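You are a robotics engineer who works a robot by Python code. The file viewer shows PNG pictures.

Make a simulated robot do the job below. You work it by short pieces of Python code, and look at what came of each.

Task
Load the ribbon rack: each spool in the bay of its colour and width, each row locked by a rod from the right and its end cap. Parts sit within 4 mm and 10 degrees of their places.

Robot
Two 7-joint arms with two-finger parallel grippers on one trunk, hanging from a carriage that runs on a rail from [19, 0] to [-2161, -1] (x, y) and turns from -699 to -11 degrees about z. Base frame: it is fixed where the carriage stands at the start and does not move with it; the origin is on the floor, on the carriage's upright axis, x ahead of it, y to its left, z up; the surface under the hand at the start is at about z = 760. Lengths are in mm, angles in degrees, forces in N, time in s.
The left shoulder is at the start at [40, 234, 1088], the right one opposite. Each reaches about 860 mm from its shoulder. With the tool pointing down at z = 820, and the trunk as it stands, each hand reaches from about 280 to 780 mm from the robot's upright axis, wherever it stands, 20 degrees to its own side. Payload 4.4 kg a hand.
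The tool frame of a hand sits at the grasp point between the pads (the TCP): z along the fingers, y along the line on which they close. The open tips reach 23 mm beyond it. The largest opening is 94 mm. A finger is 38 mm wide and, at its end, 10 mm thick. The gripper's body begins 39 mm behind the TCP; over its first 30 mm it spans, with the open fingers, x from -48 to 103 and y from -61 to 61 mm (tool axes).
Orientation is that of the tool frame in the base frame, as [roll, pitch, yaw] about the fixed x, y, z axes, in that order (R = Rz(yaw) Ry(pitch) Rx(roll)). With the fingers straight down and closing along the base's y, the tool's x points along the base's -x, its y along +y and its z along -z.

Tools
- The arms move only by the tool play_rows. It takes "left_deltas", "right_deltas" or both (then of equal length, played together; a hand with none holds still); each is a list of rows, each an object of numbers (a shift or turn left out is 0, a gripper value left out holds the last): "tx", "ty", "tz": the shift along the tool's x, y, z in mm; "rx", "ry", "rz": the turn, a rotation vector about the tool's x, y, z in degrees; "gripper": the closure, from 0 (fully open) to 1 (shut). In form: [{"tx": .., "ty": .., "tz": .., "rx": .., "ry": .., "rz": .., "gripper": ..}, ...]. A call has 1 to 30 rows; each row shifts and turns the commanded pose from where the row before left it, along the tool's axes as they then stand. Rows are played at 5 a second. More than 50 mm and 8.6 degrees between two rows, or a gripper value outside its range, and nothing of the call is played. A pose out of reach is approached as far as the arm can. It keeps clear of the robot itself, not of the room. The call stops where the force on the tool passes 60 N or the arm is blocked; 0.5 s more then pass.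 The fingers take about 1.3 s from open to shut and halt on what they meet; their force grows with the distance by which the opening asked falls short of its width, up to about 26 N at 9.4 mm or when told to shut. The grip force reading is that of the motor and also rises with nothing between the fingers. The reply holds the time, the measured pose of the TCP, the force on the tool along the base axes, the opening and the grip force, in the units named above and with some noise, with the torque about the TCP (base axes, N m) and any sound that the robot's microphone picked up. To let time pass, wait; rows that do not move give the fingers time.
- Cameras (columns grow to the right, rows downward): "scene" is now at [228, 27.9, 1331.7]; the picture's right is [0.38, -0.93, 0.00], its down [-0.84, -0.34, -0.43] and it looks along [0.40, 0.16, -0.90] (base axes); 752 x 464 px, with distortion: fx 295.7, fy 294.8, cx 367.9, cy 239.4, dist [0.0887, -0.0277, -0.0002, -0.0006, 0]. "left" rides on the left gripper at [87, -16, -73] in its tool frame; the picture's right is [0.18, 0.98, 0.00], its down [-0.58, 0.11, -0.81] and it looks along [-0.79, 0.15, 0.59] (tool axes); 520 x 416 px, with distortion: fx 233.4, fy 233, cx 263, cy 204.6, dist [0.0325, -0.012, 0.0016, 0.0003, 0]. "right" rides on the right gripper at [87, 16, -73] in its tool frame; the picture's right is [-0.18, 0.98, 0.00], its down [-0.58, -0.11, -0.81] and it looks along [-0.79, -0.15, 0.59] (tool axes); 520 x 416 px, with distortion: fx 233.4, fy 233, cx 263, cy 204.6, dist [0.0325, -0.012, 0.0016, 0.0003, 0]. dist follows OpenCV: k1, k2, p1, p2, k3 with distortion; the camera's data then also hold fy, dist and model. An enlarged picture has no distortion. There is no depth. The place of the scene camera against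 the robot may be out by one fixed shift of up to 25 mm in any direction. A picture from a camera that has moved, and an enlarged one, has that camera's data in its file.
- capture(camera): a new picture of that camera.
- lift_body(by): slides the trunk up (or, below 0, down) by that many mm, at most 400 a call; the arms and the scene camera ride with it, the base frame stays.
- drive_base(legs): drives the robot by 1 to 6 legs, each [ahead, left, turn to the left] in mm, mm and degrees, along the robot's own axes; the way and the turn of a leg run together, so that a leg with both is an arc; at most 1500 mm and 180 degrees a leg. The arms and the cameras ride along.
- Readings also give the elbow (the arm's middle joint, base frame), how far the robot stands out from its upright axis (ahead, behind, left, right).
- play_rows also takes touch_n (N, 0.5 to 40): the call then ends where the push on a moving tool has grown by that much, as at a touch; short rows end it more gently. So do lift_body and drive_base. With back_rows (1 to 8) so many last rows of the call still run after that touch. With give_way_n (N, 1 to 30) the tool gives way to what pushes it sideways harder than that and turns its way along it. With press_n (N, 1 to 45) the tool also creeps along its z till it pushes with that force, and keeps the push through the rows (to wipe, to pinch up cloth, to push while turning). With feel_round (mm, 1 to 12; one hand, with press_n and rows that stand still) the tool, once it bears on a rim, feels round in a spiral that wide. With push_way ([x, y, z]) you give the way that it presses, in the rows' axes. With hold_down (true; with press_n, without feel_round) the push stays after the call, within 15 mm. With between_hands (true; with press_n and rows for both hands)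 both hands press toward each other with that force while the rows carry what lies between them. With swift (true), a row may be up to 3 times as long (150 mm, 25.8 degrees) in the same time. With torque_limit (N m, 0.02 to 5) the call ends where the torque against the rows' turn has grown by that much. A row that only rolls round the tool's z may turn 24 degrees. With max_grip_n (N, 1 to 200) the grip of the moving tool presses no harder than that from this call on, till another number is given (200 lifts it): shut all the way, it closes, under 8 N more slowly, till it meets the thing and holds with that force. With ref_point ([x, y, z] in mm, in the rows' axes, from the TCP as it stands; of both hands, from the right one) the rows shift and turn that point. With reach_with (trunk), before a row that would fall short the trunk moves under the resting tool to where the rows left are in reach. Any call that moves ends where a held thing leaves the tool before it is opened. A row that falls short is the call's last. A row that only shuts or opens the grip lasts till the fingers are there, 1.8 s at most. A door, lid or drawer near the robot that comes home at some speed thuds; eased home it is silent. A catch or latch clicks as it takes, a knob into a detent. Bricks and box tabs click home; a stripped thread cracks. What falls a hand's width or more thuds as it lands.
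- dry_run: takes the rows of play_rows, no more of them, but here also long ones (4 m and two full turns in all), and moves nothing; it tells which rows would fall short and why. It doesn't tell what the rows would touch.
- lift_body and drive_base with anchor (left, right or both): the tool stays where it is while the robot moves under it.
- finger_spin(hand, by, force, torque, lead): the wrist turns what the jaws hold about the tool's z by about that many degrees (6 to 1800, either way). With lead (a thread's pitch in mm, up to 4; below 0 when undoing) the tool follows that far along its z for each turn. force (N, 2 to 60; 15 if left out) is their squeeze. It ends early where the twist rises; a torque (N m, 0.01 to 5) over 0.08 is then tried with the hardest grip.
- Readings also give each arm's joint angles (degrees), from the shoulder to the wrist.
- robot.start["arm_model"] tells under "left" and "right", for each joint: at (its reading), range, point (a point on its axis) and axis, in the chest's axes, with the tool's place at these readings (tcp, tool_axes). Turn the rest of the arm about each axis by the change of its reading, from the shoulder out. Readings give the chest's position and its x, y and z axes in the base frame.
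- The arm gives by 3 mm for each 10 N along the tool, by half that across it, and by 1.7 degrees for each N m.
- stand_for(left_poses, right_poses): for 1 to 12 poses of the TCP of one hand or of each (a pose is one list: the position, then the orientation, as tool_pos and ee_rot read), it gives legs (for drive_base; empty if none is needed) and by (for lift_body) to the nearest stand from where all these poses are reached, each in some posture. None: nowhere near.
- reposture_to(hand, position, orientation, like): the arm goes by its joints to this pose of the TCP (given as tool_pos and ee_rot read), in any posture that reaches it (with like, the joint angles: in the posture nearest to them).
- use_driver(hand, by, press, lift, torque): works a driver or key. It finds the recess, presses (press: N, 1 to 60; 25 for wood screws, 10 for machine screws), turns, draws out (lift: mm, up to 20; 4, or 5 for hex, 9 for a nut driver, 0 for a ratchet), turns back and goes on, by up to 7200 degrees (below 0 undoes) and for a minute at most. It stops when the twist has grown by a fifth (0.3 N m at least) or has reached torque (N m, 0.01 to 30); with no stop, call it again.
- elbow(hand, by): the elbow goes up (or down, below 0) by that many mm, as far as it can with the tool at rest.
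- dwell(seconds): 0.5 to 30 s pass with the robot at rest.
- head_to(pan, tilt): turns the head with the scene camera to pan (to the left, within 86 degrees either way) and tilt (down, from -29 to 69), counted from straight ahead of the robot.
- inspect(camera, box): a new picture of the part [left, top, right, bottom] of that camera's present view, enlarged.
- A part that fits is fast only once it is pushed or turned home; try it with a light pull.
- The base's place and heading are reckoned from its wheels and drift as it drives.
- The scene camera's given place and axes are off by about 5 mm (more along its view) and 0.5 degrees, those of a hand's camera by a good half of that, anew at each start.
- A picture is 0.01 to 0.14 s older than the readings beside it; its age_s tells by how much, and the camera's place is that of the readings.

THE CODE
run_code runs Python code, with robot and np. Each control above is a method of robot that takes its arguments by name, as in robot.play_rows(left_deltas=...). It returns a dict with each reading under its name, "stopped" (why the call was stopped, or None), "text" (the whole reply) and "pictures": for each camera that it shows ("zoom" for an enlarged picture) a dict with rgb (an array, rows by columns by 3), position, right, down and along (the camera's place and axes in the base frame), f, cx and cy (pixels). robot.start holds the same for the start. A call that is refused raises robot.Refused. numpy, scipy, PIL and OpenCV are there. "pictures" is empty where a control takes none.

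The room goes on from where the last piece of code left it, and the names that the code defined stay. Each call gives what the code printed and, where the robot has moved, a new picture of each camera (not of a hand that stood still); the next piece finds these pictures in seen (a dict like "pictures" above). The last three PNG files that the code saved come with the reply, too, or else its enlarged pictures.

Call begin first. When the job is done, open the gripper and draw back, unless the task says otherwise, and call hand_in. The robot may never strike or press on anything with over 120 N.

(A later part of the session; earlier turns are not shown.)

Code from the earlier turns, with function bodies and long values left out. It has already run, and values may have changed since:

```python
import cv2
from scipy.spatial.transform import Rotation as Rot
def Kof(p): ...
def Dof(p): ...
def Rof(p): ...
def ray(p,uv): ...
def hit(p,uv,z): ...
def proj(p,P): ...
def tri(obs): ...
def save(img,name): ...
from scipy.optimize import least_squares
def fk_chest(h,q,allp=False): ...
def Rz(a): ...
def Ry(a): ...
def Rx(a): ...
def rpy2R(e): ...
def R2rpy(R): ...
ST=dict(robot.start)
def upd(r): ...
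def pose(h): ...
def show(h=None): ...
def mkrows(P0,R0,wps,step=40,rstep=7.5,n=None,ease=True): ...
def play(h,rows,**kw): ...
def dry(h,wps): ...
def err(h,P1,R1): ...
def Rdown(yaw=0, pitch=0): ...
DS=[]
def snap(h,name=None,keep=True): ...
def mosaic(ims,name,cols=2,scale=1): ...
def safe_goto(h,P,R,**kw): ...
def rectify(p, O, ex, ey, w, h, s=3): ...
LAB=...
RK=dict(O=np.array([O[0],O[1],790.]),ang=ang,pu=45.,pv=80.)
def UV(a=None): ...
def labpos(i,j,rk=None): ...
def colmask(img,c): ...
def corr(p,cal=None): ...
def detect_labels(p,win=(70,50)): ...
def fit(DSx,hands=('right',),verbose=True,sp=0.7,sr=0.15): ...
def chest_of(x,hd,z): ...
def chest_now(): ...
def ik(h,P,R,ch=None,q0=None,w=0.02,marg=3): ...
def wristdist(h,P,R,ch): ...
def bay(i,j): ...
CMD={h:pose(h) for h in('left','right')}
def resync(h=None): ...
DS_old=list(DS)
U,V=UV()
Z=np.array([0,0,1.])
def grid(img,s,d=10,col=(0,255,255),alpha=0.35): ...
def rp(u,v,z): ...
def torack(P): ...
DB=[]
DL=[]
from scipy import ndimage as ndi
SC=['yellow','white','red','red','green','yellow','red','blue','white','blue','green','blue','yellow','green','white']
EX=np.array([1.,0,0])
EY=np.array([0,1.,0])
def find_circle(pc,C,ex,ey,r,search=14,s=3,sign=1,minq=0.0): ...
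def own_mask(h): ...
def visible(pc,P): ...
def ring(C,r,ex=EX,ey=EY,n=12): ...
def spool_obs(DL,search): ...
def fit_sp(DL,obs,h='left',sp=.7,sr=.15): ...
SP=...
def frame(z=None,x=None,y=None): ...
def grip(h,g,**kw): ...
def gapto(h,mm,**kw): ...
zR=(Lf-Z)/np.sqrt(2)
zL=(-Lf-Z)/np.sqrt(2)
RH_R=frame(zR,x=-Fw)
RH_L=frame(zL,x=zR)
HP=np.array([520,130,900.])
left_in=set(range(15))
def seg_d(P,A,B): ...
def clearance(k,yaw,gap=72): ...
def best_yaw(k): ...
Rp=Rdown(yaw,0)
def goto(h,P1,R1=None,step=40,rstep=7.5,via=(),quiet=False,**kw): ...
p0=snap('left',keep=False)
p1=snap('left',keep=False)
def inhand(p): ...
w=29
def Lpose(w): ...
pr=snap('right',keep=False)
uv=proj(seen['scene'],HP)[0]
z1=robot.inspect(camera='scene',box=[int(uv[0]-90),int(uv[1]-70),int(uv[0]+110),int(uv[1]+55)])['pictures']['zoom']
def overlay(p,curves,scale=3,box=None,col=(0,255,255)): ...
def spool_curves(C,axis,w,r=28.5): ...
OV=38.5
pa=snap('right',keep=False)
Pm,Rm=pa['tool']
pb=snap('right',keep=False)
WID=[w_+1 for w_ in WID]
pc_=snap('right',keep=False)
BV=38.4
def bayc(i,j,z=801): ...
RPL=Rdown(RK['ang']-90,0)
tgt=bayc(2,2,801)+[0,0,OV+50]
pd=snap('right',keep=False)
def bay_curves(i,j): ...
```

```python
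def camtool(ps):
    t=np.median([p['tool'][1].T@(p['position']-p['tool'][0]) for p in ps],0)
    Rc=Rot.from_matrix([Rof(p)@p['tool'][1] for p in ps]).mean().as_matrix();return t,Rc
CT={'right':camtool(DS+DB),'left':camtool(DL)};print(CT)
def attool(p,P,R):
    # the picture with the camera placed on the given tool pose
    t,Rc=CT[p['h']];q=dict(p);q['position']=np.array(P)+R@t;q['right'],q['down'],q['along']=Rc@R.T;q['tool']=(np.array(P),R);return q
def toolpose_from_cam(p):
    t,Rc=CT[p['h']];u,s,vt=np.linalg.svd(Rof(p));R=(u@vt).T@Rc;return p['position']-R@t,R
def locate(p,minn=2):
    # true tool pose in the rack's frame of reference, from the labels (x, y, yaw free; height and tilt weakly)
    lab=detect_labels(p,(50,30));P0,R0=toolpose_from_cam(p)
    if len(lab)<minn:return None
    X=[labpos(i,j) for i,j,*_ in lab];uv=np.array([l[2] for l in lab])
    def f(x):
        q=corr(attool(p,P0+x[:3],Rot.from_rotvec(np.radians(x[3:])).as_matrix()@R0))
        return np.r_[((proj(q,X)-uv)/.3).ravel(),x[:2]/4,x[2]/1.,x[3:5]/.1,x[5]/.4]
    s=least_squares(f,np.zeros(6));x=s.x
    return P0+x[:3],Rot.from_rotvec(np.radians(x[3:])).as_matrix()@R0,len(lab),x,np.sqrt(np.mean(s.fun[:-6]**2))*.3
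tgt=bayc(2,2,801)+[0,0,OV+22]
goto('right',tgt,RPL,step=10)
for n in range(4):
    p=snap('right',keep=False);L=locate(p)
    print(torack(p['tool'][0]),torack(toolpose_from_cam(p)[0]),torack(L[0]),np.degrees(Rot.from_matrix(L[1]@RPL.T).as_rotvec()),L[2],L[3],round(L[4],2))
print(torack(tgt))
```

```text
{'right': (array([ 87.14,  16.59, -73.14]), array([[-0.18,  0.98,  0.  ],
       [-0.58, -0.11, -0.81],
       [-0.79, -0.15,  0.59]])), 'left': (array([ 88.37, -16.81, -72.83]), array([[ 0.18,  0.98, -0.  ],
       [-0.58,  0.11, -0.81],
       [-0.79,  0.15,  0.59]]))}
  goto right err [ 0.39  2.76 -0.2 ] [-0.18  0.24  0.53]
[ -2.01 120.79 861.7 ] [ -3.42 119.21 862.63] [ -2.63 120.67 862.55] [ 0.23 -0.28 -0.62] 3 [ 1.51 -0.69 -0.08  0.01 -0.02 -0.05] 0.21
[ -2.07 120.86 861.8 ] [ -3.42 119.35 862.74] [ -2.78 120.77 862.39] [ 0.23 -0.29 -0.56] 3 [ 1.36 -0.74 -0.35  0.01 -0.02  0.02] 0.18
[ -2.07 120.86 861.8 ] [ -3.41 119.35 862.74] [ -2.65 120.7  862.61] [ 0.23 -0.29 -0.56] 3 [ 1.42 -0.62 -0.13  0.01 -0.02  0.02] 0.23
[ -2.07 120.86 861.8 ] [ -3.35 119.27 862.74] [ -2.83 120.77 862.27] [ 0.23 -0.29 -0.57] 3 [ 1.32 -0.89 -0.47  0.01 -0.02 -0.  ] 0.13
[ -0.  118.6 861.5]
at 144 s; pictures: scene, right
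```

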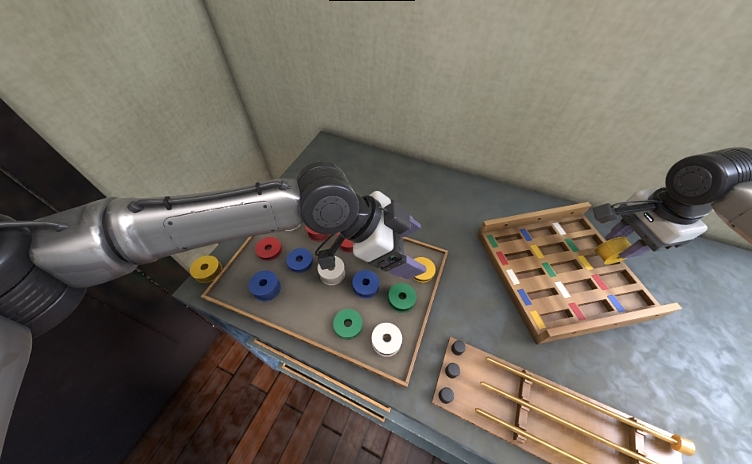

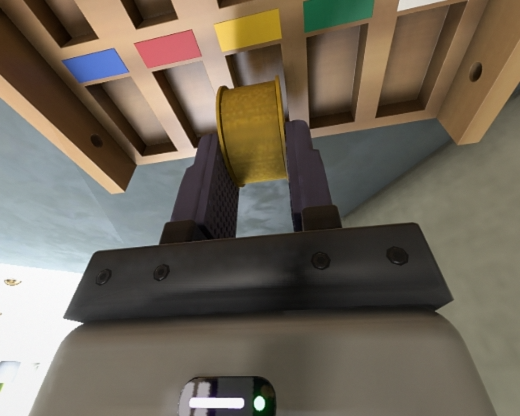

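```python
for name,ps in(('old',[q for q in DS_old if q['h']=='right']),('right',DS+DB+[pa,pc_,pd,p]),('left',DL+[p0,p1])):
    A=np.vstack([np.c_[q['tool'][1],np.eye(3)] for q in ps]);b=np.concatenate([q['position']-q['tool'][0] for q in ps])
    x=np.linalg.lstsq(A,b,rcond=None)[0];print(name,x,'res',(A@x-b).reshape(-1,3).std(0))
    if name=='right':
        for q in ps: print(q['tool'][1].T@(q['position']-q['tool'][0]),np.degrees(Rot.from_matrix(toolpose_from_cam(q)[1]@q['tool'][1].T).as_rotvec()),np.round(q['q']))
```

```text
old [ 88.78  17.01 -79.08   1.22  -0.31  -5.86] res [0.56 0.51 0.69]
right [ 87.34  16.52 -73.56   0.24  -0.04  -0.31] res [1.05 0.94 0.8 ]
[ 85.93  14.96 -74.33] [ 0.02  0.01 -0.04] [ 81.  54. -77.  94.  94. -92. 118.]
[ 88.74  16.62 -73.96] [ 0.07 -0.12 -0.01] [ 80.  59. -69.  81. 112. -96. 103.]
[ 85.71  16.04 -73.57] [ 0.02 -0.   -0.07] [ 76.  57. -74.  77. 102. -90.  96.]
[ 87.43  17.7  -72.7 ] [-0.04 -0.04  0.05] [ 85.  46. -81.  86.  87. -90. 164.]
[ 87.81  16.59 -73.09] [-0.18  0.12  0.04] [ 104.   58. -108.   82.  103. -110.   11.]
[ 86.82  16.09 -73.56] [ 0.09 -0.02 -0.01] [  96.   82. -105.  117.   82.  -71.   24.]
[ 87.56  15.97 -72.4 ] [ 0.1   0.03 -0.1 ] [ 101.   74. -104.   95.   90.  -90.  -29.]
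[ 84.99  16.27 -73.09] [-0.08  0.01  0.  ] [ 104.   54. -105.  104.   95. -105.   83.]
[ 86.48  16.14 -72.34] [-0.07 -0.08  0.08] [103.  69. -92. 104. 111. -88.  72.]
[ 88.82  17.32 -73.78] [-0.06  0.11 -0.03] [  96.   48. -105.  107.   83.  -86.  137.]
[ 85.33  16.71 -74.41] [ 0.03  0.05 -0.21] [ 90.  51. -99. 117. 116. -83.  88.]
[ 87.14  17.6  -73.14] [ 0.   -0.05 -0.11] [ 67.  66. -78. 135.  80. -66. 172.]
[ 87.23  16.53 -71.82] [ 0.09 -0.12 -0.05] [ 76.  49. -87. 132.  81. -95.  38.]
[ 85.41  17.9  -72.08] [0.05 0.17 0.  ] [ 74.  76. -81. 129. 112. -94.  78.]
[ 87.95  18.12 -72.85] [0.07 0.08 0.09] [ 70.  97. -82. 127. 110. -97.  54.]
[ 88.64  15.84 -73.83] [ 0.06 -0.05  0.17] [ 72. 106. -86. 143.  80. -88. -17.]
[ 86.69  17.05 -73.39] [-0.12  0.06  0.04] [ 67.  99. -80. 144.  90. -73. 129.]
[ 86.72  16.17 -74.03] [0.   0.04 0.12] [ 64.  44. -61. 105. 100. -67.  52.]
[ 87.64  17.04 -72.8 ] [ 0.03 -0.14  0.01] [ 64.  44. -62. 105. 100. -67.  52.]
[ 88.22  14.8  -74.1 ] [ 0.14 -0.18 -0.1 ] [ 76.  58. -72.  74.  81. -93.  93.]
[ 88.56  15.31 -74.28] [ 0.12  0.03 -0.04] [ 73.  57. -72.  73.  80. -90.  93.]
left [ 86.49 -16.05 -70.36  -1.18  -0.37   3.17] res [0.63 0.73 0.87]
at 144 s; pictures: none, as the robot has not moved
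```

```python
def servo(h,Pt,Rt,tol=0.45,it=4,verbose=True):
    for n in range(it):
        p=snap(h,keep=False);L=locate(p)
        if L is None: print('no labels');return p,None
        d=np.array(Pt)-L[0];d[2]=0;dr=np.degrees(Rot.from_matrix(Rt@L[1].T).as_rotvec())
        U,V=UV()
        if verbose: print('   servo du %.2f dv %.2f z %.1f'%(d@U,d@V,L[0][2]),'dr',dr,'n',L[2],'rms %.2f'%L[4])
        if abs(d@U)<tol and abs(d@V)<1.0 and np.abs(dr).max()<0.5 or n==it-1: return p,L
        P,R=CMD[h];goto(h,P+d,Rot.from_rotvec(np.radians(dr*0.8)).as_matrix()@R,quiet=True)
p,L=servo('right',tgt,RPL)
I3=np.eye(3)
def ov_inhand(p,c,w,r=28.5,box=(190,50,320,210),scale=6):
    return overlay(attool(p,np.zeros(3),I3),spool_curves(c,[0,1,0],w,r),scale,box)
mosaic([ov_inhand(pc_,[0,0,38.5],30),ov_inhand(pc_,[2.5,0,38.5],30),ov_inhand(pc_,[0,0,41.5],30)],'m.png',3,0.7)
uv=proj(seen['scene'],tgt-[0,0,30])[0]
z1=robot.inspect(camera='scene',box=[int(uv[0]-60),int(uv[1]-45),int(uv[0]+60),int(uv[1]+35)])['pictures']['zoom'];save(z1['rgb'],'z.png')
```

```text
servo du 2.61 dv -2.07 z 862.6 dr [-0.23  0.29  0.57] n 3 rms 0.21
   servo du -0.45 dv -0.29 z 862.9 dr [-0.04 -0.24 -0.08] n 4 rms 0.32
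at 146 s; pictures: scene, right, m.png, z.png
```

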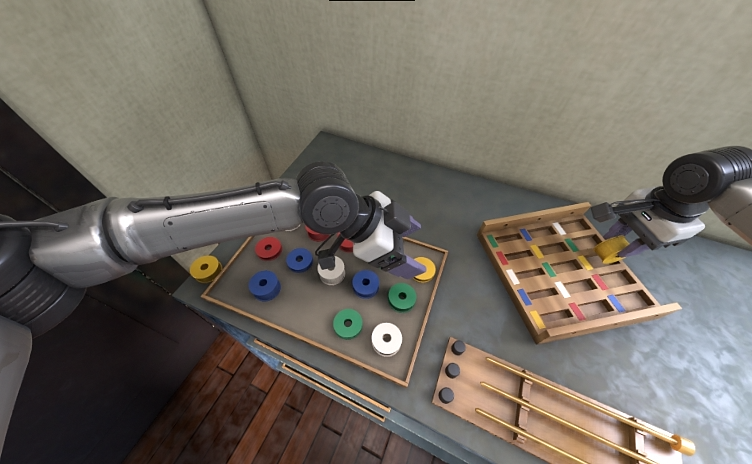

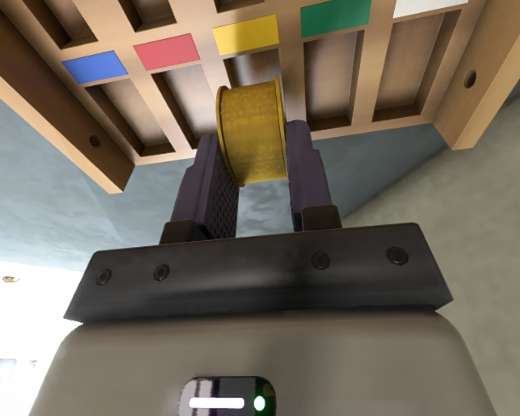

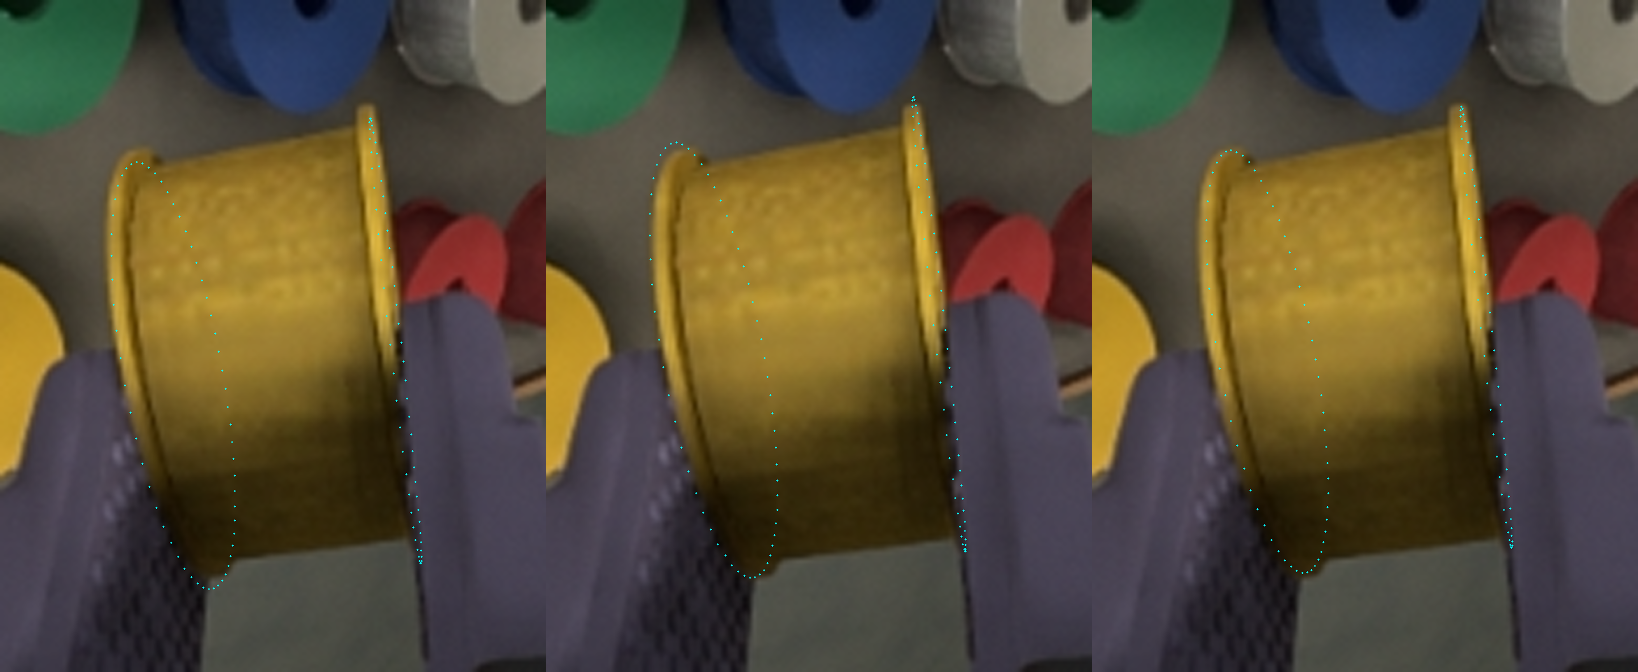

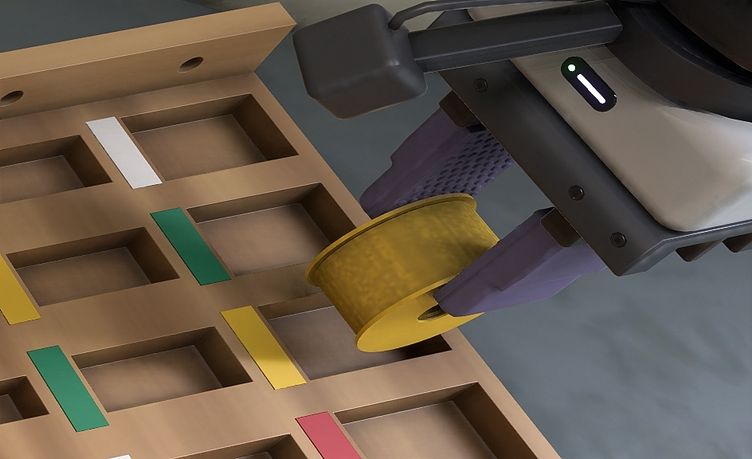

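```python
P,R=CMD['right'];print(P,pose('right')[0])
r=goto('right',P-[0,0,28],R,step=1.5,touch_n=3);show('right');print(r['right_ft_torque'])
p=snap('right',keep=False);L=locate(p);print(torack(L[0]),L[2:]);show('right')
uv=proj(seen['scene'],tgt-[0,0,40])[0]
z1=robot.inspect(camera='scene',box=[int(uv[0]-60),int(uv[1]-45),int(uv[0]+60),int(uv[1]+35)])['pictures']['zoom'];save(z1['rgb'],'z.png')
```

```text
[ 745.52 -188.12  861.5 ] [ 744.7 -190.6  861.7]
  touch right [ 745.4 -191.4  839.1] F [-1.2 -0.2 -0.3]
right [ 745.4 -191.4  839.1] [-179.8   -0.1  127.1] F [-1.2 -0.2 -0.3] gap 29.8 gf 14.9 q [ 71.  56. -73.  72.  80. -88.  92.]
[-0.04, -0.02, -0.03]
[ -0.59 119.21 838.32] (3, array([-0.5 , -0.67, -2.07,  0.02, -0.05,  0.05]), np.float64(0.1645501125515962))
right [ 745.4 -191.4  839.1] [-179.8   -0.1  127. ] F [ 0.5 -0.5  0.2] gap 29.8 gf 14.5 q [ 71.  56. -73.  72.  80. -88.  92.]
at 150 s; pictures: scene, right, z.png
```

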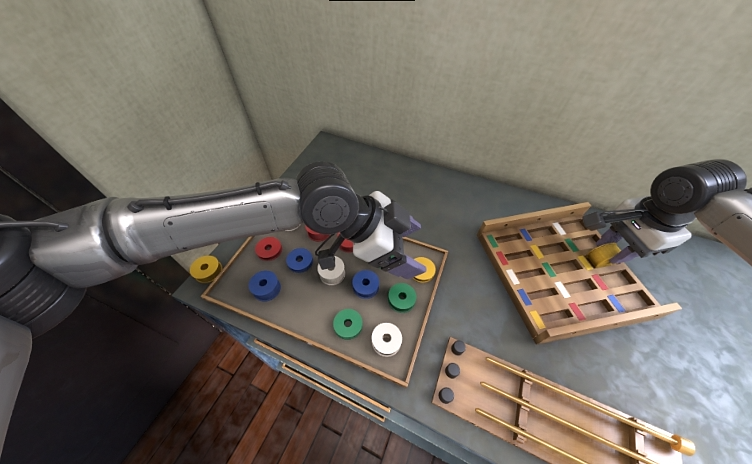

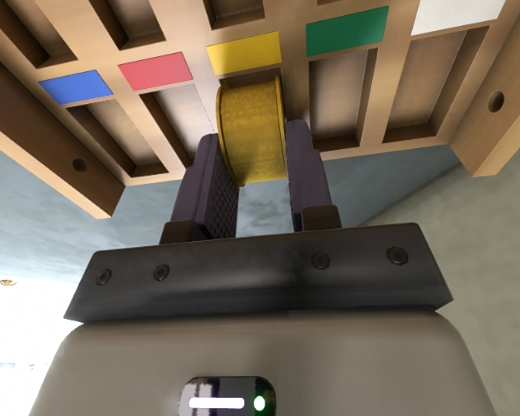

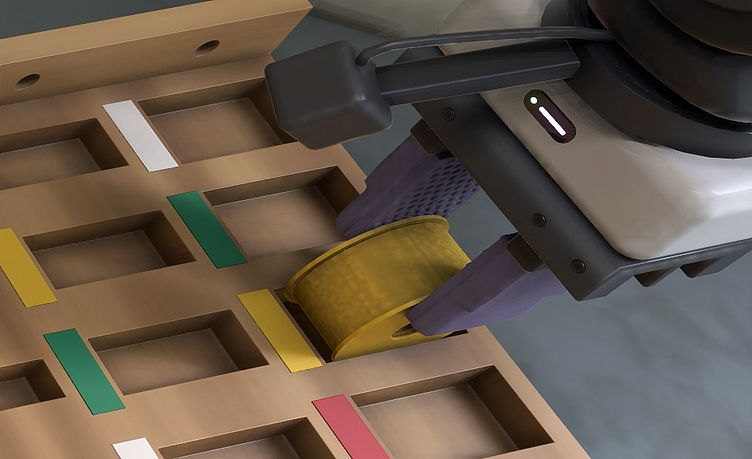

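```python
pt=p
gapto('right',35);show('right')
P,R=CMD['right'];goto('right',P+[0,0,30],R,step=6)
p=snap('right',keep=False)
goto('right',rp(-90,118,870),Rdown(RK['ang'],0),via=[(P+[0,0,50],R)])
gapto('right',80)
ps=snap('right',keep=False);L=locate(ps);print(L[2:] if L else None)
q=corr(attool(ps,L[0],L[1])) if L else corr(ps)
save(grid(rectify(q,rp(-15,118.6,801),-V,-Z,90,90,8),8),'m.png')
mosaic([ov_inhand(pt,[0,0,41.5],30),ov_inhand(pt,[2,0,38.5],30)],'m2.png',2,0.7)
```

```text
right [ 745.3 -191.3  839. ] [-179.7    0.3  127. ] F [0.5 0.3 0.1] gap 34.6 gf 0.0 q [ 71.  56. -73.  72.  79. -88.  92.]
  goto right err [-0.08  3.38  0.4 ] [0.32 0.23 0.49]
  goto right err [1.77 2.51 0.7 ] [-0.04  0.22  0.13]
(4, array([ 0.54, -0.16,  0.19,  0.02,  0.05,  0.06]), np.float64(0.17568830262630078))
at 158 s; pictures: scene, right, m.png, m2.png
```

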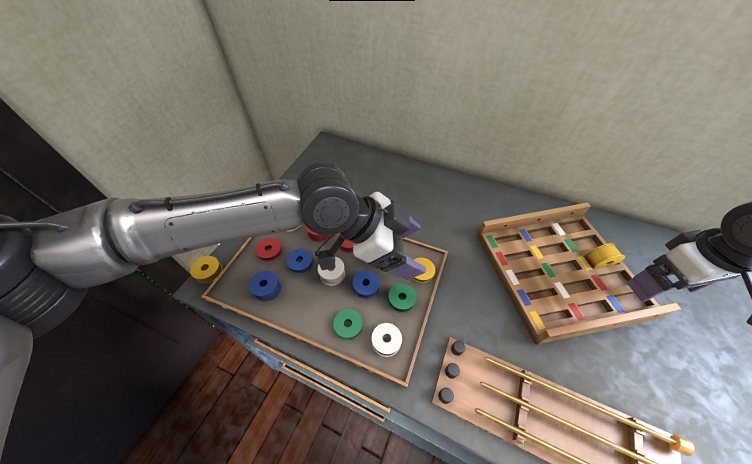

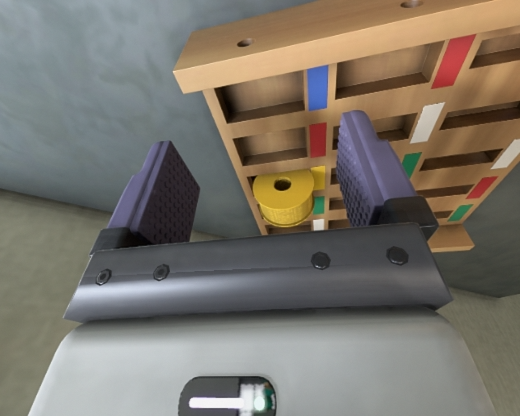

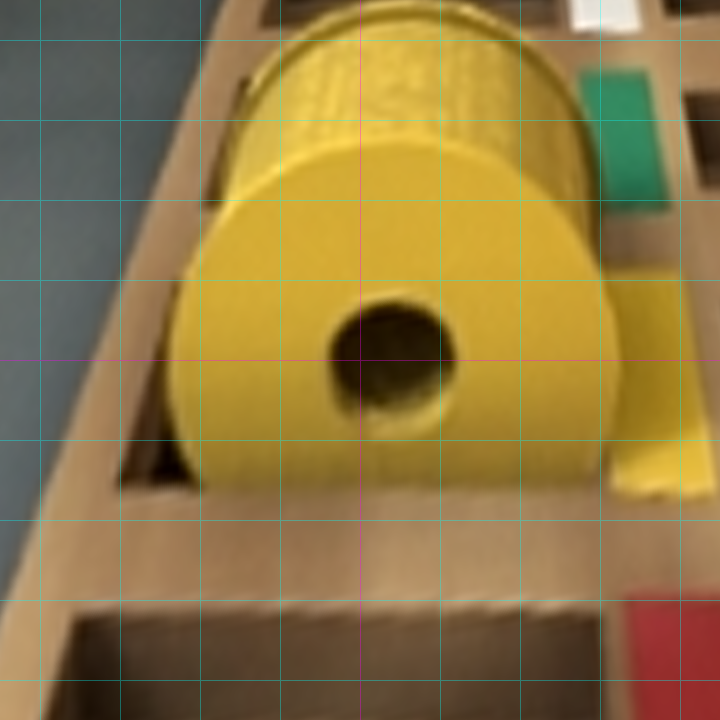

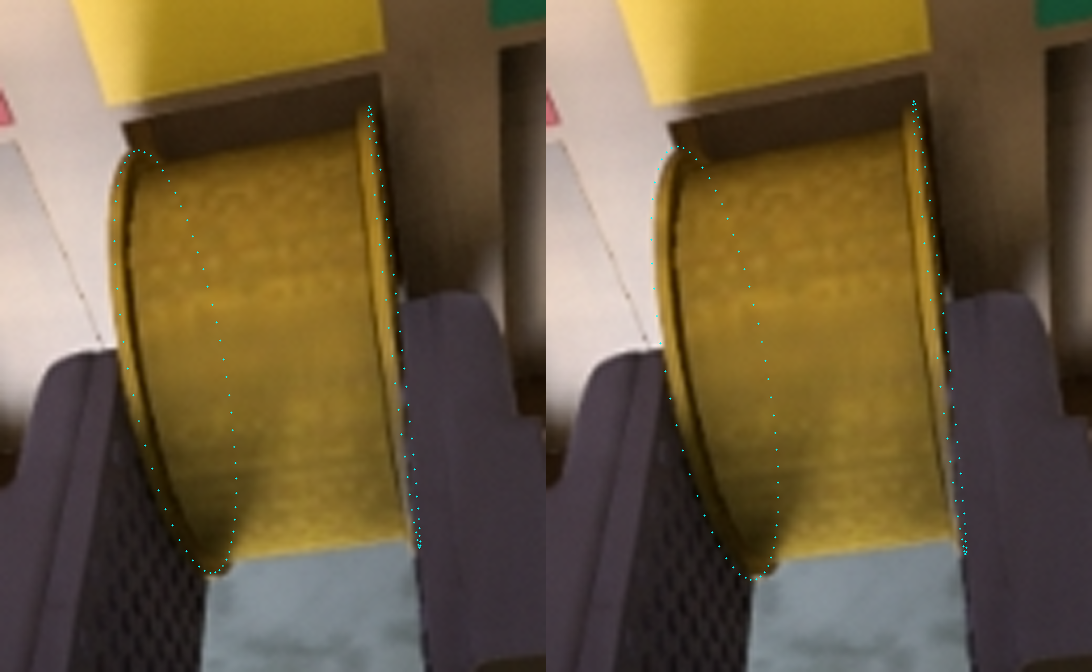

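```python
gapto('right',38)
tgt=bayc(2,2,862)-3*V
goto('right',tgt,RPL,via=[(rp(-40,118,885),Rdown(-10,0))])
p,L=servo('right',tgt,RPL)
P,R=CMD['right'];goto('right',P-[0,0,L[0][2]-837],R,step=3,touch_n=3)
grip('right',1,max_grip_n=16);show('right')
pg=snap('right',keep=False)
P,R=CMD['right'];goto('right',P+[0,0,3],R,step=3);goto('right',P+[0,0,3]+4*V,R,step=2)
ph=snap('right',keep=False);print(torack(locate(pg)[0]),torack(locate(ph)[0]))
P,R=CMD['right'];goto('right',P-[0,0,8],R,step=1,touch_n=2)
pi=snap('right',keep=False);print(torack(locate(pi)[0]))
gapto('right',36)
pj=snap('right',keep=False);upd(robot.dwell(seconds=2));pk=snap('right',keep=False)
mosaic([ov_inhand(x,[2,0,38.5],30) for x in(pg,pi,pj,pk)],'m2.png',4,0.55)
```

```text
goto right err [1.77 3.05 0.  ] [ 0.06 -0.08  0.83]
   servo du 2.31 dv -1.80 z 862.4 dr [0.04 0.01 0.42] n 3 rms 0.19
   servo du 0.32 dv -0.63 z 861.7 dr [ 0.06 -0.08  0.05] n 3 rms 0.16
  goto right err [ 1.13  2.67 -0.46] [ 0.24 -0.09  0.36]
right [ 742.4 -188.8  838. ] [-179.8    0.1  127.1] F [ 0.   0.3 -0.5] gap 29.5 gf 15.6 q [ 70.  56. -72.  72.  79. -88.  92.]
  goto right err [ 0.93  2.87 -1.26] [ 0.18 -0.01  0.36]
  goto right err [1.64 2.39 0.14] [ 0.16 -0.15  0.36]
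[ -1.08 116.18 838.19] [ -0.52 119.87 840.24]
  touch right [ 745.1 -192.8  837.9] F [-0.2 -0.1  0.9]
[ -0.94 120.36 836.89]
at 176 s; pictures: scene, right, m2.png
```

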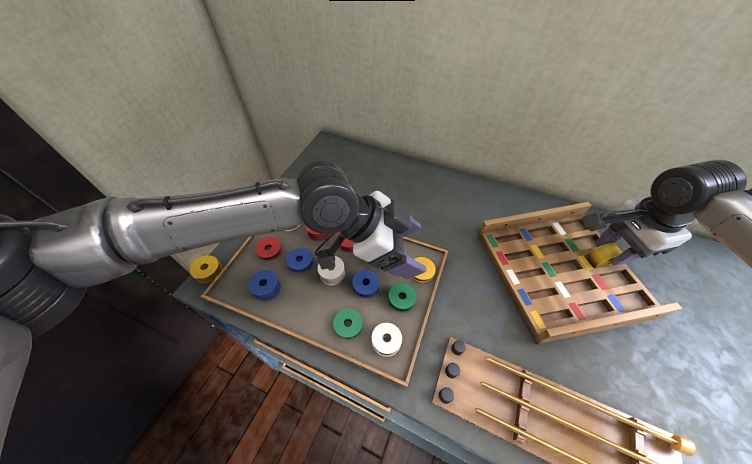

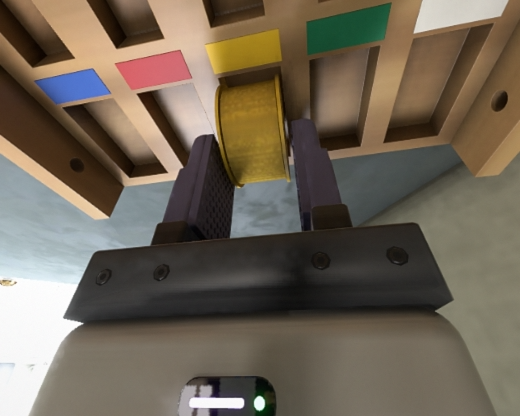

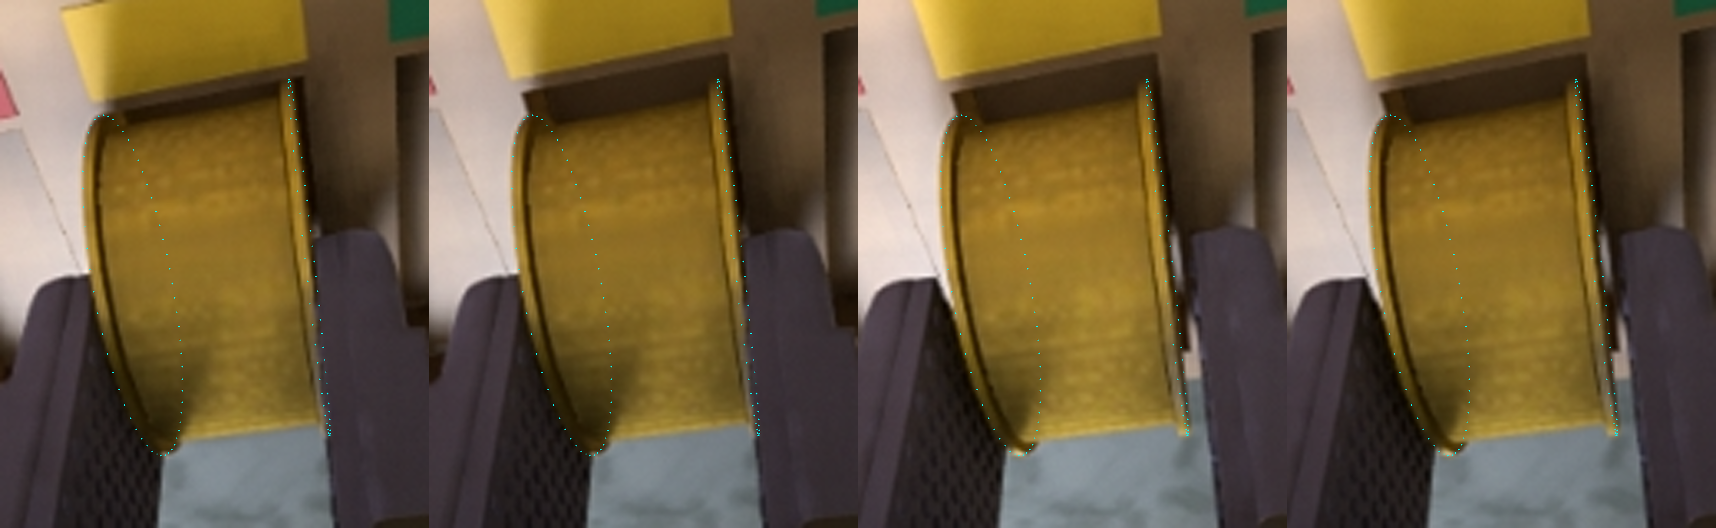

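```python
P,R=CMD['right'];goto('right',P+[0,0,24],R,step=6)
pm=snap('right',keep=False)
def seat_img(p,i,j,s=5):
    L=locate(p);q=corr(attool(p,L[0],L[1])) if L else corr(p)
    return q,L
def measure_seat(p,i,j,show=True):
    # flange silhouettes against the picture's edges; gives the spool's offset (u, v) from its bay's middle
    q,L=seat_img(p,i,j);w=14+8*i;U,V=UV();C0=bayc(i,j,800.4)
    lab=cv2.cvtColor(p['rgb'],cv2.COLOR_RGB2LAB).astype(np.float32)*[0.6,1,1]
    ims=[ndi.gaussian_filter(lab[...,c],0.7) for c in range(3)]
    def score(du,dv):
        C=C0+du*U+dv*V;d=C-q['position'];dv_,dz=d@V,d[2];D=np.hypot(dv_,dz);a0=np.arctan2(dz,dv_);A=[];B=[]
        for r,us in((28.1,[-w/2+.9,w/2-.9]),(25.9,np.linspace(-w/2+4,w/2-4,5))):
            for sg in(-1,1):
                a=a0+sg*(np.pi/2+np.arcsin(r/D));n=np.cos(a)*V+np.sin(a)*Z
                for u in us: A.append(C+u*U+(r-.7)*n);B.append(C+u*U+(r+.7)*n)
        a=proj(q,A);b=proj(q,B)
        e=np.sqrt(sum((ndi.map_coordinates(m,a.T[::-1],order=1)-ndi.map_coordinates(m,b.T[::-1],order=1))**2 for m in ims))
        return np.sqrt(e).mean()
    dvs=np.arange(-6,6.01,.25);sc=[score(0,d) for d in dvs];dv=dvs[int(np.argmax(sc))]
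    cur=spool_curves(C0+dv*V,U,w,28.1);uv=proj(q,np.vstack(cur));c=uv.mean(0).astype(int)
    box=(max(0,c[0]-45),max(0,c[1]-75),c[0]+45,c[1]+65)
    q2=dict(q);q2.pop('h')
    return dv,overlay(q2,cur,4,box)
out=[measure_seat(x,2,2) for x in(pg,pk,pm)];print([o[0] for o in out]);mosaic([o[1] for o in out],'m.png',3)
```

```text
goto right err [0.74 1.69 2.  ] [ 0.18 -0.01  0.36]
[np.float64(-4.75), np.float64(-1.75), np.float64(-1.25)]
at 177 s; pictures: scene, right, m.png
```

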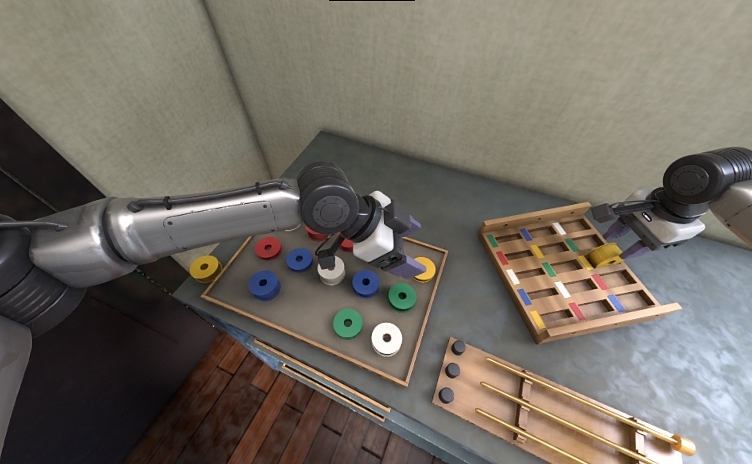

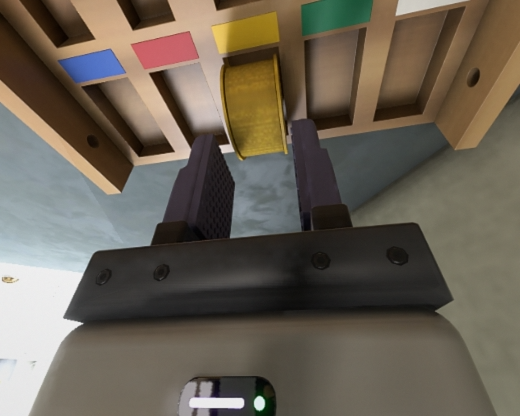

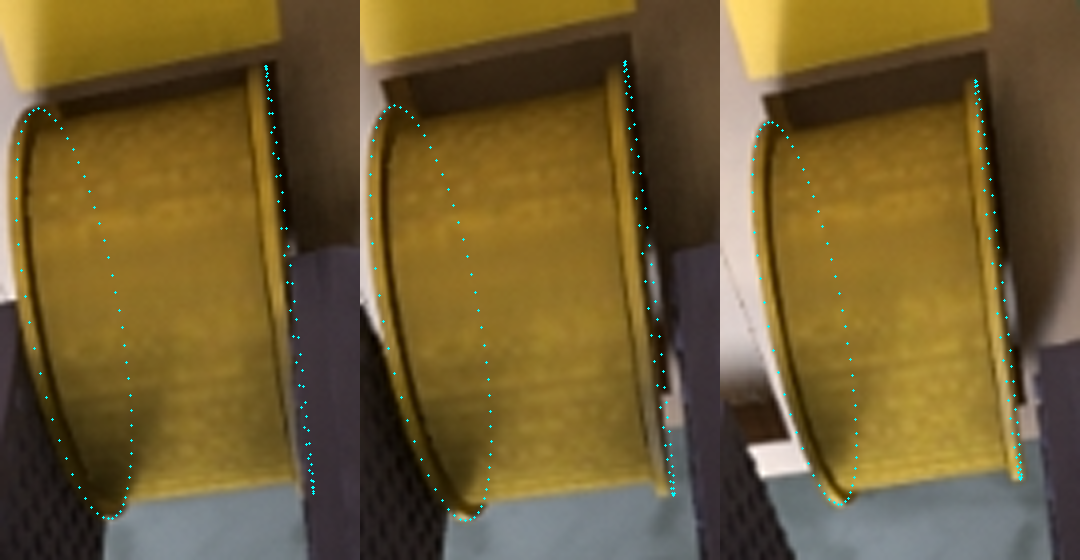

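```python
left_in.discard(12);DONE={(2,2):12}
class Halt(Exception):pass
def need(c,msg):
    if not c: raise Halt(msg)
def go(h,P,R=None,**kw):
    R=CMD[h][1] if R is None else R
    t=dry(h,list(kw.get('via',()))+[(P,R)]);need('every row is in reach' in t,t)
    r=goto(h,P,R,quiet=True,**kw);need(not r['stopped'],'stopped: %s'%r['stopped'])
    e=err(h,P,R);need(np.linalg.norm(e[0])<6,'far from the aim %s'%(e,));return r
LOG=[]
def pick(k):
    w=WID[k];yaw=best_yaw(k)[0];Rp=Rdown(yaw,0);floor=762 if k==0 else 768
    top=SP[k].copy();gapto('left',72)
    go('left',[top[0],top[1],860],Rp,via=[(np.array([top[0],top[1],915.]),Rp)])
    p=snap('left',keep=False);P,R=p['tool'];pc=corr(attool(p,P,R))
    C,sc,fr=find_circle(pc,top,EX,EY,7.7,10);need(fr>0.8,'bore not found');print(' bore at',C,'prior',top,'tool',P)
    aim=(C+top)/2 if np.linalg.norm(C-top)<3 else C
    go('left',[aim[0],aim[1],floor+23+7],Rp,step=12)
    r=goto('left',[aim[0],aim[1],floor+23-6],Rp,step=1.2,touch_n=2.5,quiet=True)
    z=pose('left')[0][2];need(r['stopped'] and abs(z-floor-23.5)<3,'left touch at %s'%z)
    grip('left',1,max_grip_n=14);need(53<ST['left_finger_gap']<59,'left gap %s'%ST['left_finger_gap'])
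    P,R=CMD['left'];go('left',[P[0],P[1],870],Rp,step=15);left_in.discard(k)
    need(53<ST['left_finger_gap']<59,'left gap %s'%ST['left_finger_gap'])
    LOG.append(snap('left',keep=False)['rgb'][60:260,160:370])
def handover(w,ov=38.5):
    gapto('right',w+16)
    P,R=CMD['right'];go('right',HP-110*zR,RH_R,via=[(np.array([P[0],P[1],max(P[2],890.)]),R)])
    P,R=CMD['left'];go('left',Lpose(w),RH_L,via=[(np.array([P[0],P[1],905.]),R),(Lpose(w)-30*zL+[0,0,15],RH_L)])
    go('right',HP-62*zR,RH_R,step=20)
    go('right',HP-ov*zR,RH_R,step=5,touch_n=4)
    LOG.append(snap('right',keep=False)['rgb'][30:230,150:360])
    grip('right',1,max_grip_n=16);g=ST['right_finger_gap'];print(' width',g,'F',ST['right_force'])
    need(abs(g-w)<2,'width is %s'%g)
    gapto('left',72);go('left',Lpose(w)-60*zL,RH_L,step=20)
    need(abs(ST['right_finger_gap']-w)<2,'lost in handover')
def setdown(w,zexp,dmax):
    P,R=CMD['right'];r=goto('right',P-[0,0,dmax],R,step=1.2,touch_n=2.5,quiet=True)
    p=snap('right',keep=False);L=locate(p);z=(L[0][2]+p['tool'][0][2])/2
    if not(r['stopped'] and abs(z-zexp)<3.2): LOG.append(p['rgb'][30:230,150:360]);raise Halt('seat at %.1f, expected %.1f'%(z,zexp))
    gapto('right',w+4.6);upd(robot.dwell(seconds=1));return snap('right',keep=False)
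def reseat(i,j,dv,zs):
    w=14+8*i
    grip('right',1,max_grip_n=16);need(abs(ST['right_finger_gap']-w)<2,'regrip gap')
    P,R=CMD['right'];go('right',P+[0,0,2.5],R,step=2.5);go('right',P+[0,0,2.5]-dv*V,R,step=2)
    return setdown(w,zs,9)
def place(i,j,ov=38.5,x_in=2.0):
    w=14+8*i;zs=800.4+ov-.8
    tgt=bayc(i,j,zs+23)+x_in*V;P,R=CMD['right']
    go('right',tgt,RPL,via=[(P-25*zR+[0,0,5],R),(np.array([tgt[0],tgt[1],920.]),RPL)],step=30)
    p,L=servo('right',tgt,RPL);need(L is not None,'no labels')
    p=setdown(w,zs,31)
    for n in range(3):
        dv,im=measure_seat(p,i,j);dv+=0.4;print(' seat offset',dv)
        if abs(dv)<=1.6 or n==2:break
        p=reseat(i,j,dv,zs)
    P,R=CMD['right'];go('right',P+[0,0,25],R,step=5)
    p=snap('right',keep=False);dv,im=measure_seat(p,i,j);print(' after lift',dv+.4);LOG.append(cv2.resize(im,None,fx=.5,fy=.5,interpolation=cv2.INTER_AREA))
def do(*ks):
    LOG.clear()
    try:
        for k in ks:
            i=(WID[k]-14)//8;j=LAB[i].index(SC[k]);need((i,j) not in DONE,'bay taken');print('spool',k,SC[k],WID[k],'-> bay',i,j)
            ov=42 if(i==2 and j in(0,4)) else 38.5
            pick(k);handover(WID[k],ov);place(i,j,ov);DONE[(i,j)]=k
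    except Halt as e: print('HALT',e);show()
    if LOG: mosaic(LOG,'m.png',6 if len(LOG)>3 else 3,1.3)
do(4)
```

```text
spool 4 green 30 -> bay 2 1
 bore at [564.33 234.67 797.3 ] prior [571.  236.  797.3] tool [571.1 234.7 859.6]
  touch left [563.3 235.1 790.3] F [-0.7  0.4  0. ]
 width 29.8 F [-1.5, 2.5, 3.0]
   servo du 3.85 dv -2.99 z 860.8 dr [ 0.12 -0.16  0.51] n 3 rms 0.06
   servo du -0.55 dv 0.27 z 860.7 dr [ 0.23 -0.17  0.19] n 4 rms 0.95
   servo du 0.08 dv 0.25 z 861.7 dr [-0.    0.34  0.17] n 4 rms 0.69
  touch right [ 783.  -164.5  838.7] F [-0.2  0.   0.1]
 seat offset 5.15
  touch right [ 779.6 -160.1  839.1] F [-0.5 -0.4  0.8]
 seat offset -4.1
  touch right [ 782.9 -163.3  838.1] F [ 0.1 -0.6 -0.1]
 seat offset 1.15
 after lift 1.4
at 229 s; pictures: scene, right, m.png
```

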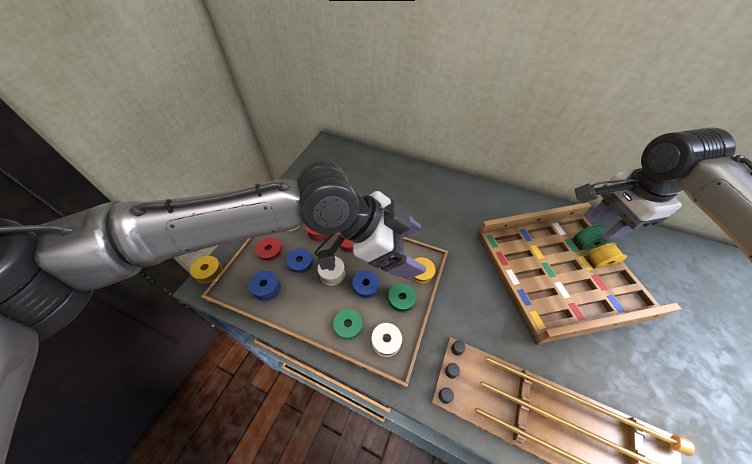

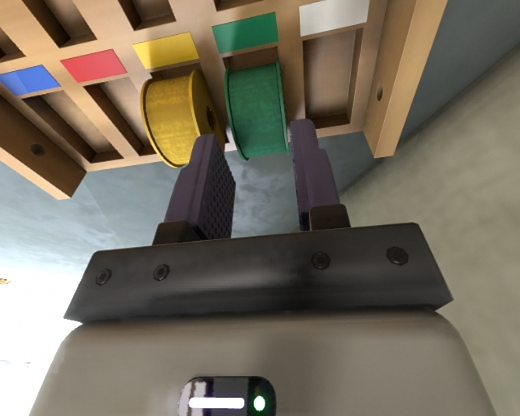

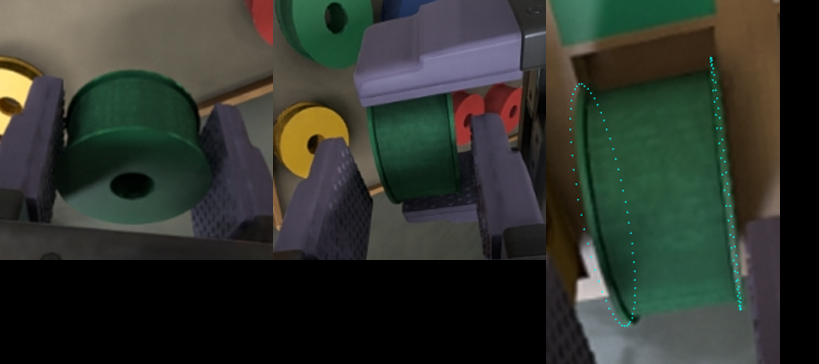

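```python
def locate(p,minn=2):
    lab=detect_labels(p,(50,30));P0,R0=toolpose_from_cam(p)
    lab=[l for l in lab if abs(l[3]-34.1)<1.6 and abs(l[4]-13.2)<1.6] if sum(abs(l[3]-34.1)<1.6 and abs(l[4]-13.2)<1.6 for l in lab)>=2 else lab
    while True:
        if len(lab)<minn:return None
        X=[labpos(i,j) for i,j,*_ in lab];uv=np.array([l[2] for l in lab])
        def f(x):
            q=corr(attool(p,P0+x[:3],Rot.from_rotvec(np.radians(x[3:])).as_matrix()@R0))
            return np.r_[((proj(q,X)-uv)/.3).ravel(),x[:2]/4,x[2]/1.,x[3:5]/.1,x[5]/.3]
        s=least_squares(f,np.zeros(6));x=s.x;e=np.linalg.norm(s.fun[:-6].reshape(-1,2),axis=1)*.3
        if e.max()>0.8 and len(lab)>3: lab.pop(int(np.argmax(e)));continue
        return P0+x[:3],Rot.from_rotvec(np.radians(x[3:])).as_matrix()@R0,len(lab),x,np.sqrt(np.mean(s.fun[:-6]**2))*.3
p=snap('right',keep=False);print([(l[0],l[1],l[3],l[4]) for l in detect_labels(p,(50,30))],locate(p)[2:])
print(measure_seat(p,2,2)[0],measure_seat(p,2,1)[0])
do(8)
```

```text
[(2, 1, np.float64(34.0), np.float64(13.0)), (2, 3, np.float64(33.75), np.float64(12.75)), (2, 4, np.float64(34.25), np.float64(12.75))] (3, array([-0.18, -0.21, -0.27,  0.  , -0.01,  0.13]), np.float64(0.031864230392110414))
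-1.75 0.75
spool 8 white 30 -> bay 2 0
 bore at [478.96 318.8  797.73] prior [479.96 317.8  797.73] tool [476.8 317.1 860.3]
  touch left [478.3 316.6 790.1] F [ 0.8 -1.1  0.8]
 width 29.6 F [-1.7, 0.0, 0.8]
  BIG ERR right (array([-0.9 ,  5.11,  1.7 ]), array([0.3 , 0.1 , 0.83]))
   servo du 2.76 dv -3.87 z 863.8 dr [0.24 0.18 0.69] n 2 rms 0.03
   servo du 0.79 dv 0.19 z 863.4 dr [-0.25 -0.06  0.1 ] n 2 rms 0.02
   servo du -0.50 dv 0.04 z 863.8 dr [0.2  0.15 0.15] n 2 rms 0.01
   servo du 0.24 dv 0.09 z 863.1 dr [ 0.09 -0.32 -0.3 ] n 2 rms 0.02
  touch right [ 818.6 -136.6  841.5] F [-0.6  0.7  0. ]
 seat offset -0.85
 after lift -0.6
at 269 s; pictures: scene, right, m.png
```

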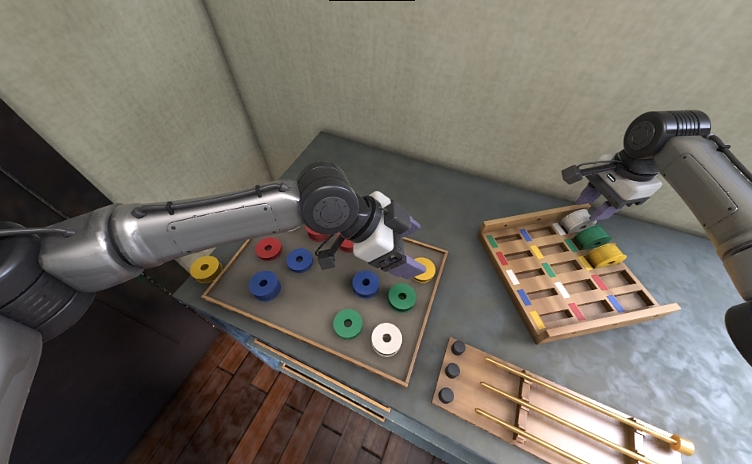

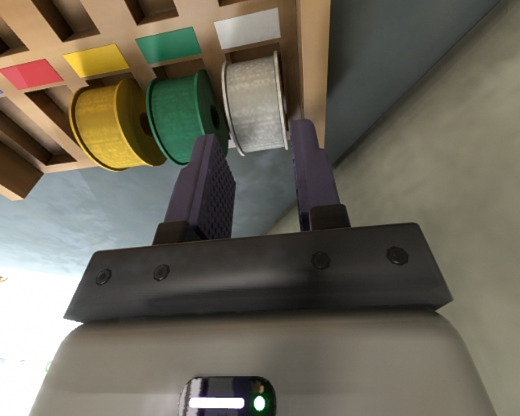

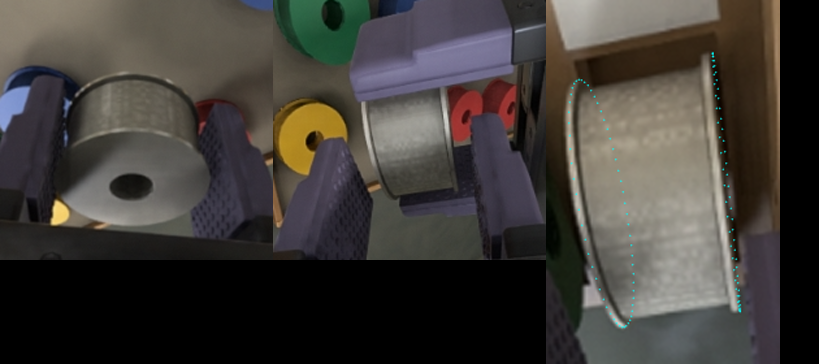

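```python
def colmask(img,c):
    hsv=cv2.cvtColor(img,cv2.COLOR_RGB2HSV).astype(int);H,S,Vv=hsv[...,0],hsv[...,1],hsv[...,2]
    if c=='green':return (H>45)&(H<95)&(S>55)
    if c=='blue':return (H>100)&(H<122)&(S>65)&(Vv>50)
    if c=='red':return ((H>168)|(H<4))&(S>75)
    if c=='yellow':return (H>=19)&(H<32)&(S>120)&(Vv>90)
    if c=='white':return (S<48)&(Vv>110)
def blend(h,a=0.5):
    P,R=CMD[h];Pm,Rm=pose(h);CMD[h]=(P+a*(Pm-P),Rot.from_rotvec(a*Rot.from_matrix(Rm@R.T).as_rotvec()).as_matrix()@R)
def go(h,P,R=None,**kw):
    R=CMD[h][1] if R is None else R;far=np.linalg.norm(CMD[h][0]-P)>40
    t=dry(h,list(kw.get('via',()))+[(P,R)]);need('every row is in reach' in t,t)
    r=goto(h,P,R,quiet=True,**kw);need(not r['stopped'],'stopped: %s'%r['stopped'])
    e=err(h,P,R);need(np.linalg.norm(e[0])<7,'far from the aim %s'%(e,))
    if far: blend(h)
    return r
p=snap('right',keep=False);print([(l[0],l[1],l[3],l[4]) for l in detect_labels(p,(50,30))],locate(p)[2:])
do(2,11)
```

```text
[(2, 0, np.float64(34.0), np.float64(13.25)), (2, 1, np.float64(34.25), np.float64(13.25)), (2, 2, np.float64(35.75), np.float64(14.25)), (2, 3, np.float64(34.25), np.float64(13.0))] (3, array([ 1.26, -0.29,  0.41,  0.01, -0.01, -0.02]), np.float64(0.13615925396934409))
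spool 2 red 30 -> bay 2 3
 bore at [568.33 401.18 796.5 ] prior [567.66 401.51 796.5 ] tool [564.9 401.  859.5]
  STOPPED stopped in row 9 (left hand): the force on the tool changed by as much as was asked; the commanded pose now lies on the row's line, as far along as the tool got
 width 29.9 F [-0.5, 1.1, 1.0]
   servo du 2.96 dv -1.43 z 862.4 dr [-0.    0.18 -0.09] n 2 rms 0.03
   servo du -0.59 dv -0.11 z 862.7 dr [-0.    0.26 -0.09] n 2 rms 0.04
   servo du -0.52 dv -0.17 z 862.4 dr [ 0.17 -0.17  0.46] n 2 rms 0.05
   servo du 0.23 dv 0.23 z 862.6 dr [ 0.28 -0.14 -0.05] n 2 rms 0.03
  touch right [ 708.8 -219.7  836.9] F [0.  0.6 1.3]
 seat offset 3.4
  touch right [ 707.1 -217.   837. ] F [ 0.   0.  -0.8]
 seat offset 1.9
  touch right [ 705.5 -215.9  837. ] F [ 0.3 -0.6  0.8]
 seat offset -0.09999999999999998
 after lift -0.09999999999999998
spool 11 blue 30 -> bay 2 4
 bore at [392.96 425.61 797.38] prior [391.63 425.94 797.38] tool [392.8 425.5 858.8]
  STOPPED stopped in row 10 (left hand): the force on the tool changed by as much as was asked; the commanded pose now lies on the row's line, as far along as the tool got
 width 29.7 F [-1.1, 2.4, 1.3]
no labels
HALT no labels
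left [497.7 174.4 946.7] [180.   45.4 114.3] F [ 0.3  0.1 -0.6] gap 71.5 gf 0.0 q [ 82.  26. -83. 100.  99. -52. -23.]
right [ 672.6 -249.7  862.9] [179.9   0.  127.2] F [ 0.7 -0.7  0.3] gap 29.7 gf 14.7 q [ 58.  70. -58.  92.  80. -92.  96.]
base [11.9, 2.6, 24.7] chest [13.9, 1.6, 1086.4] t 350.4 stopped None
at 350 s; pictures: scene, right, m.png
```

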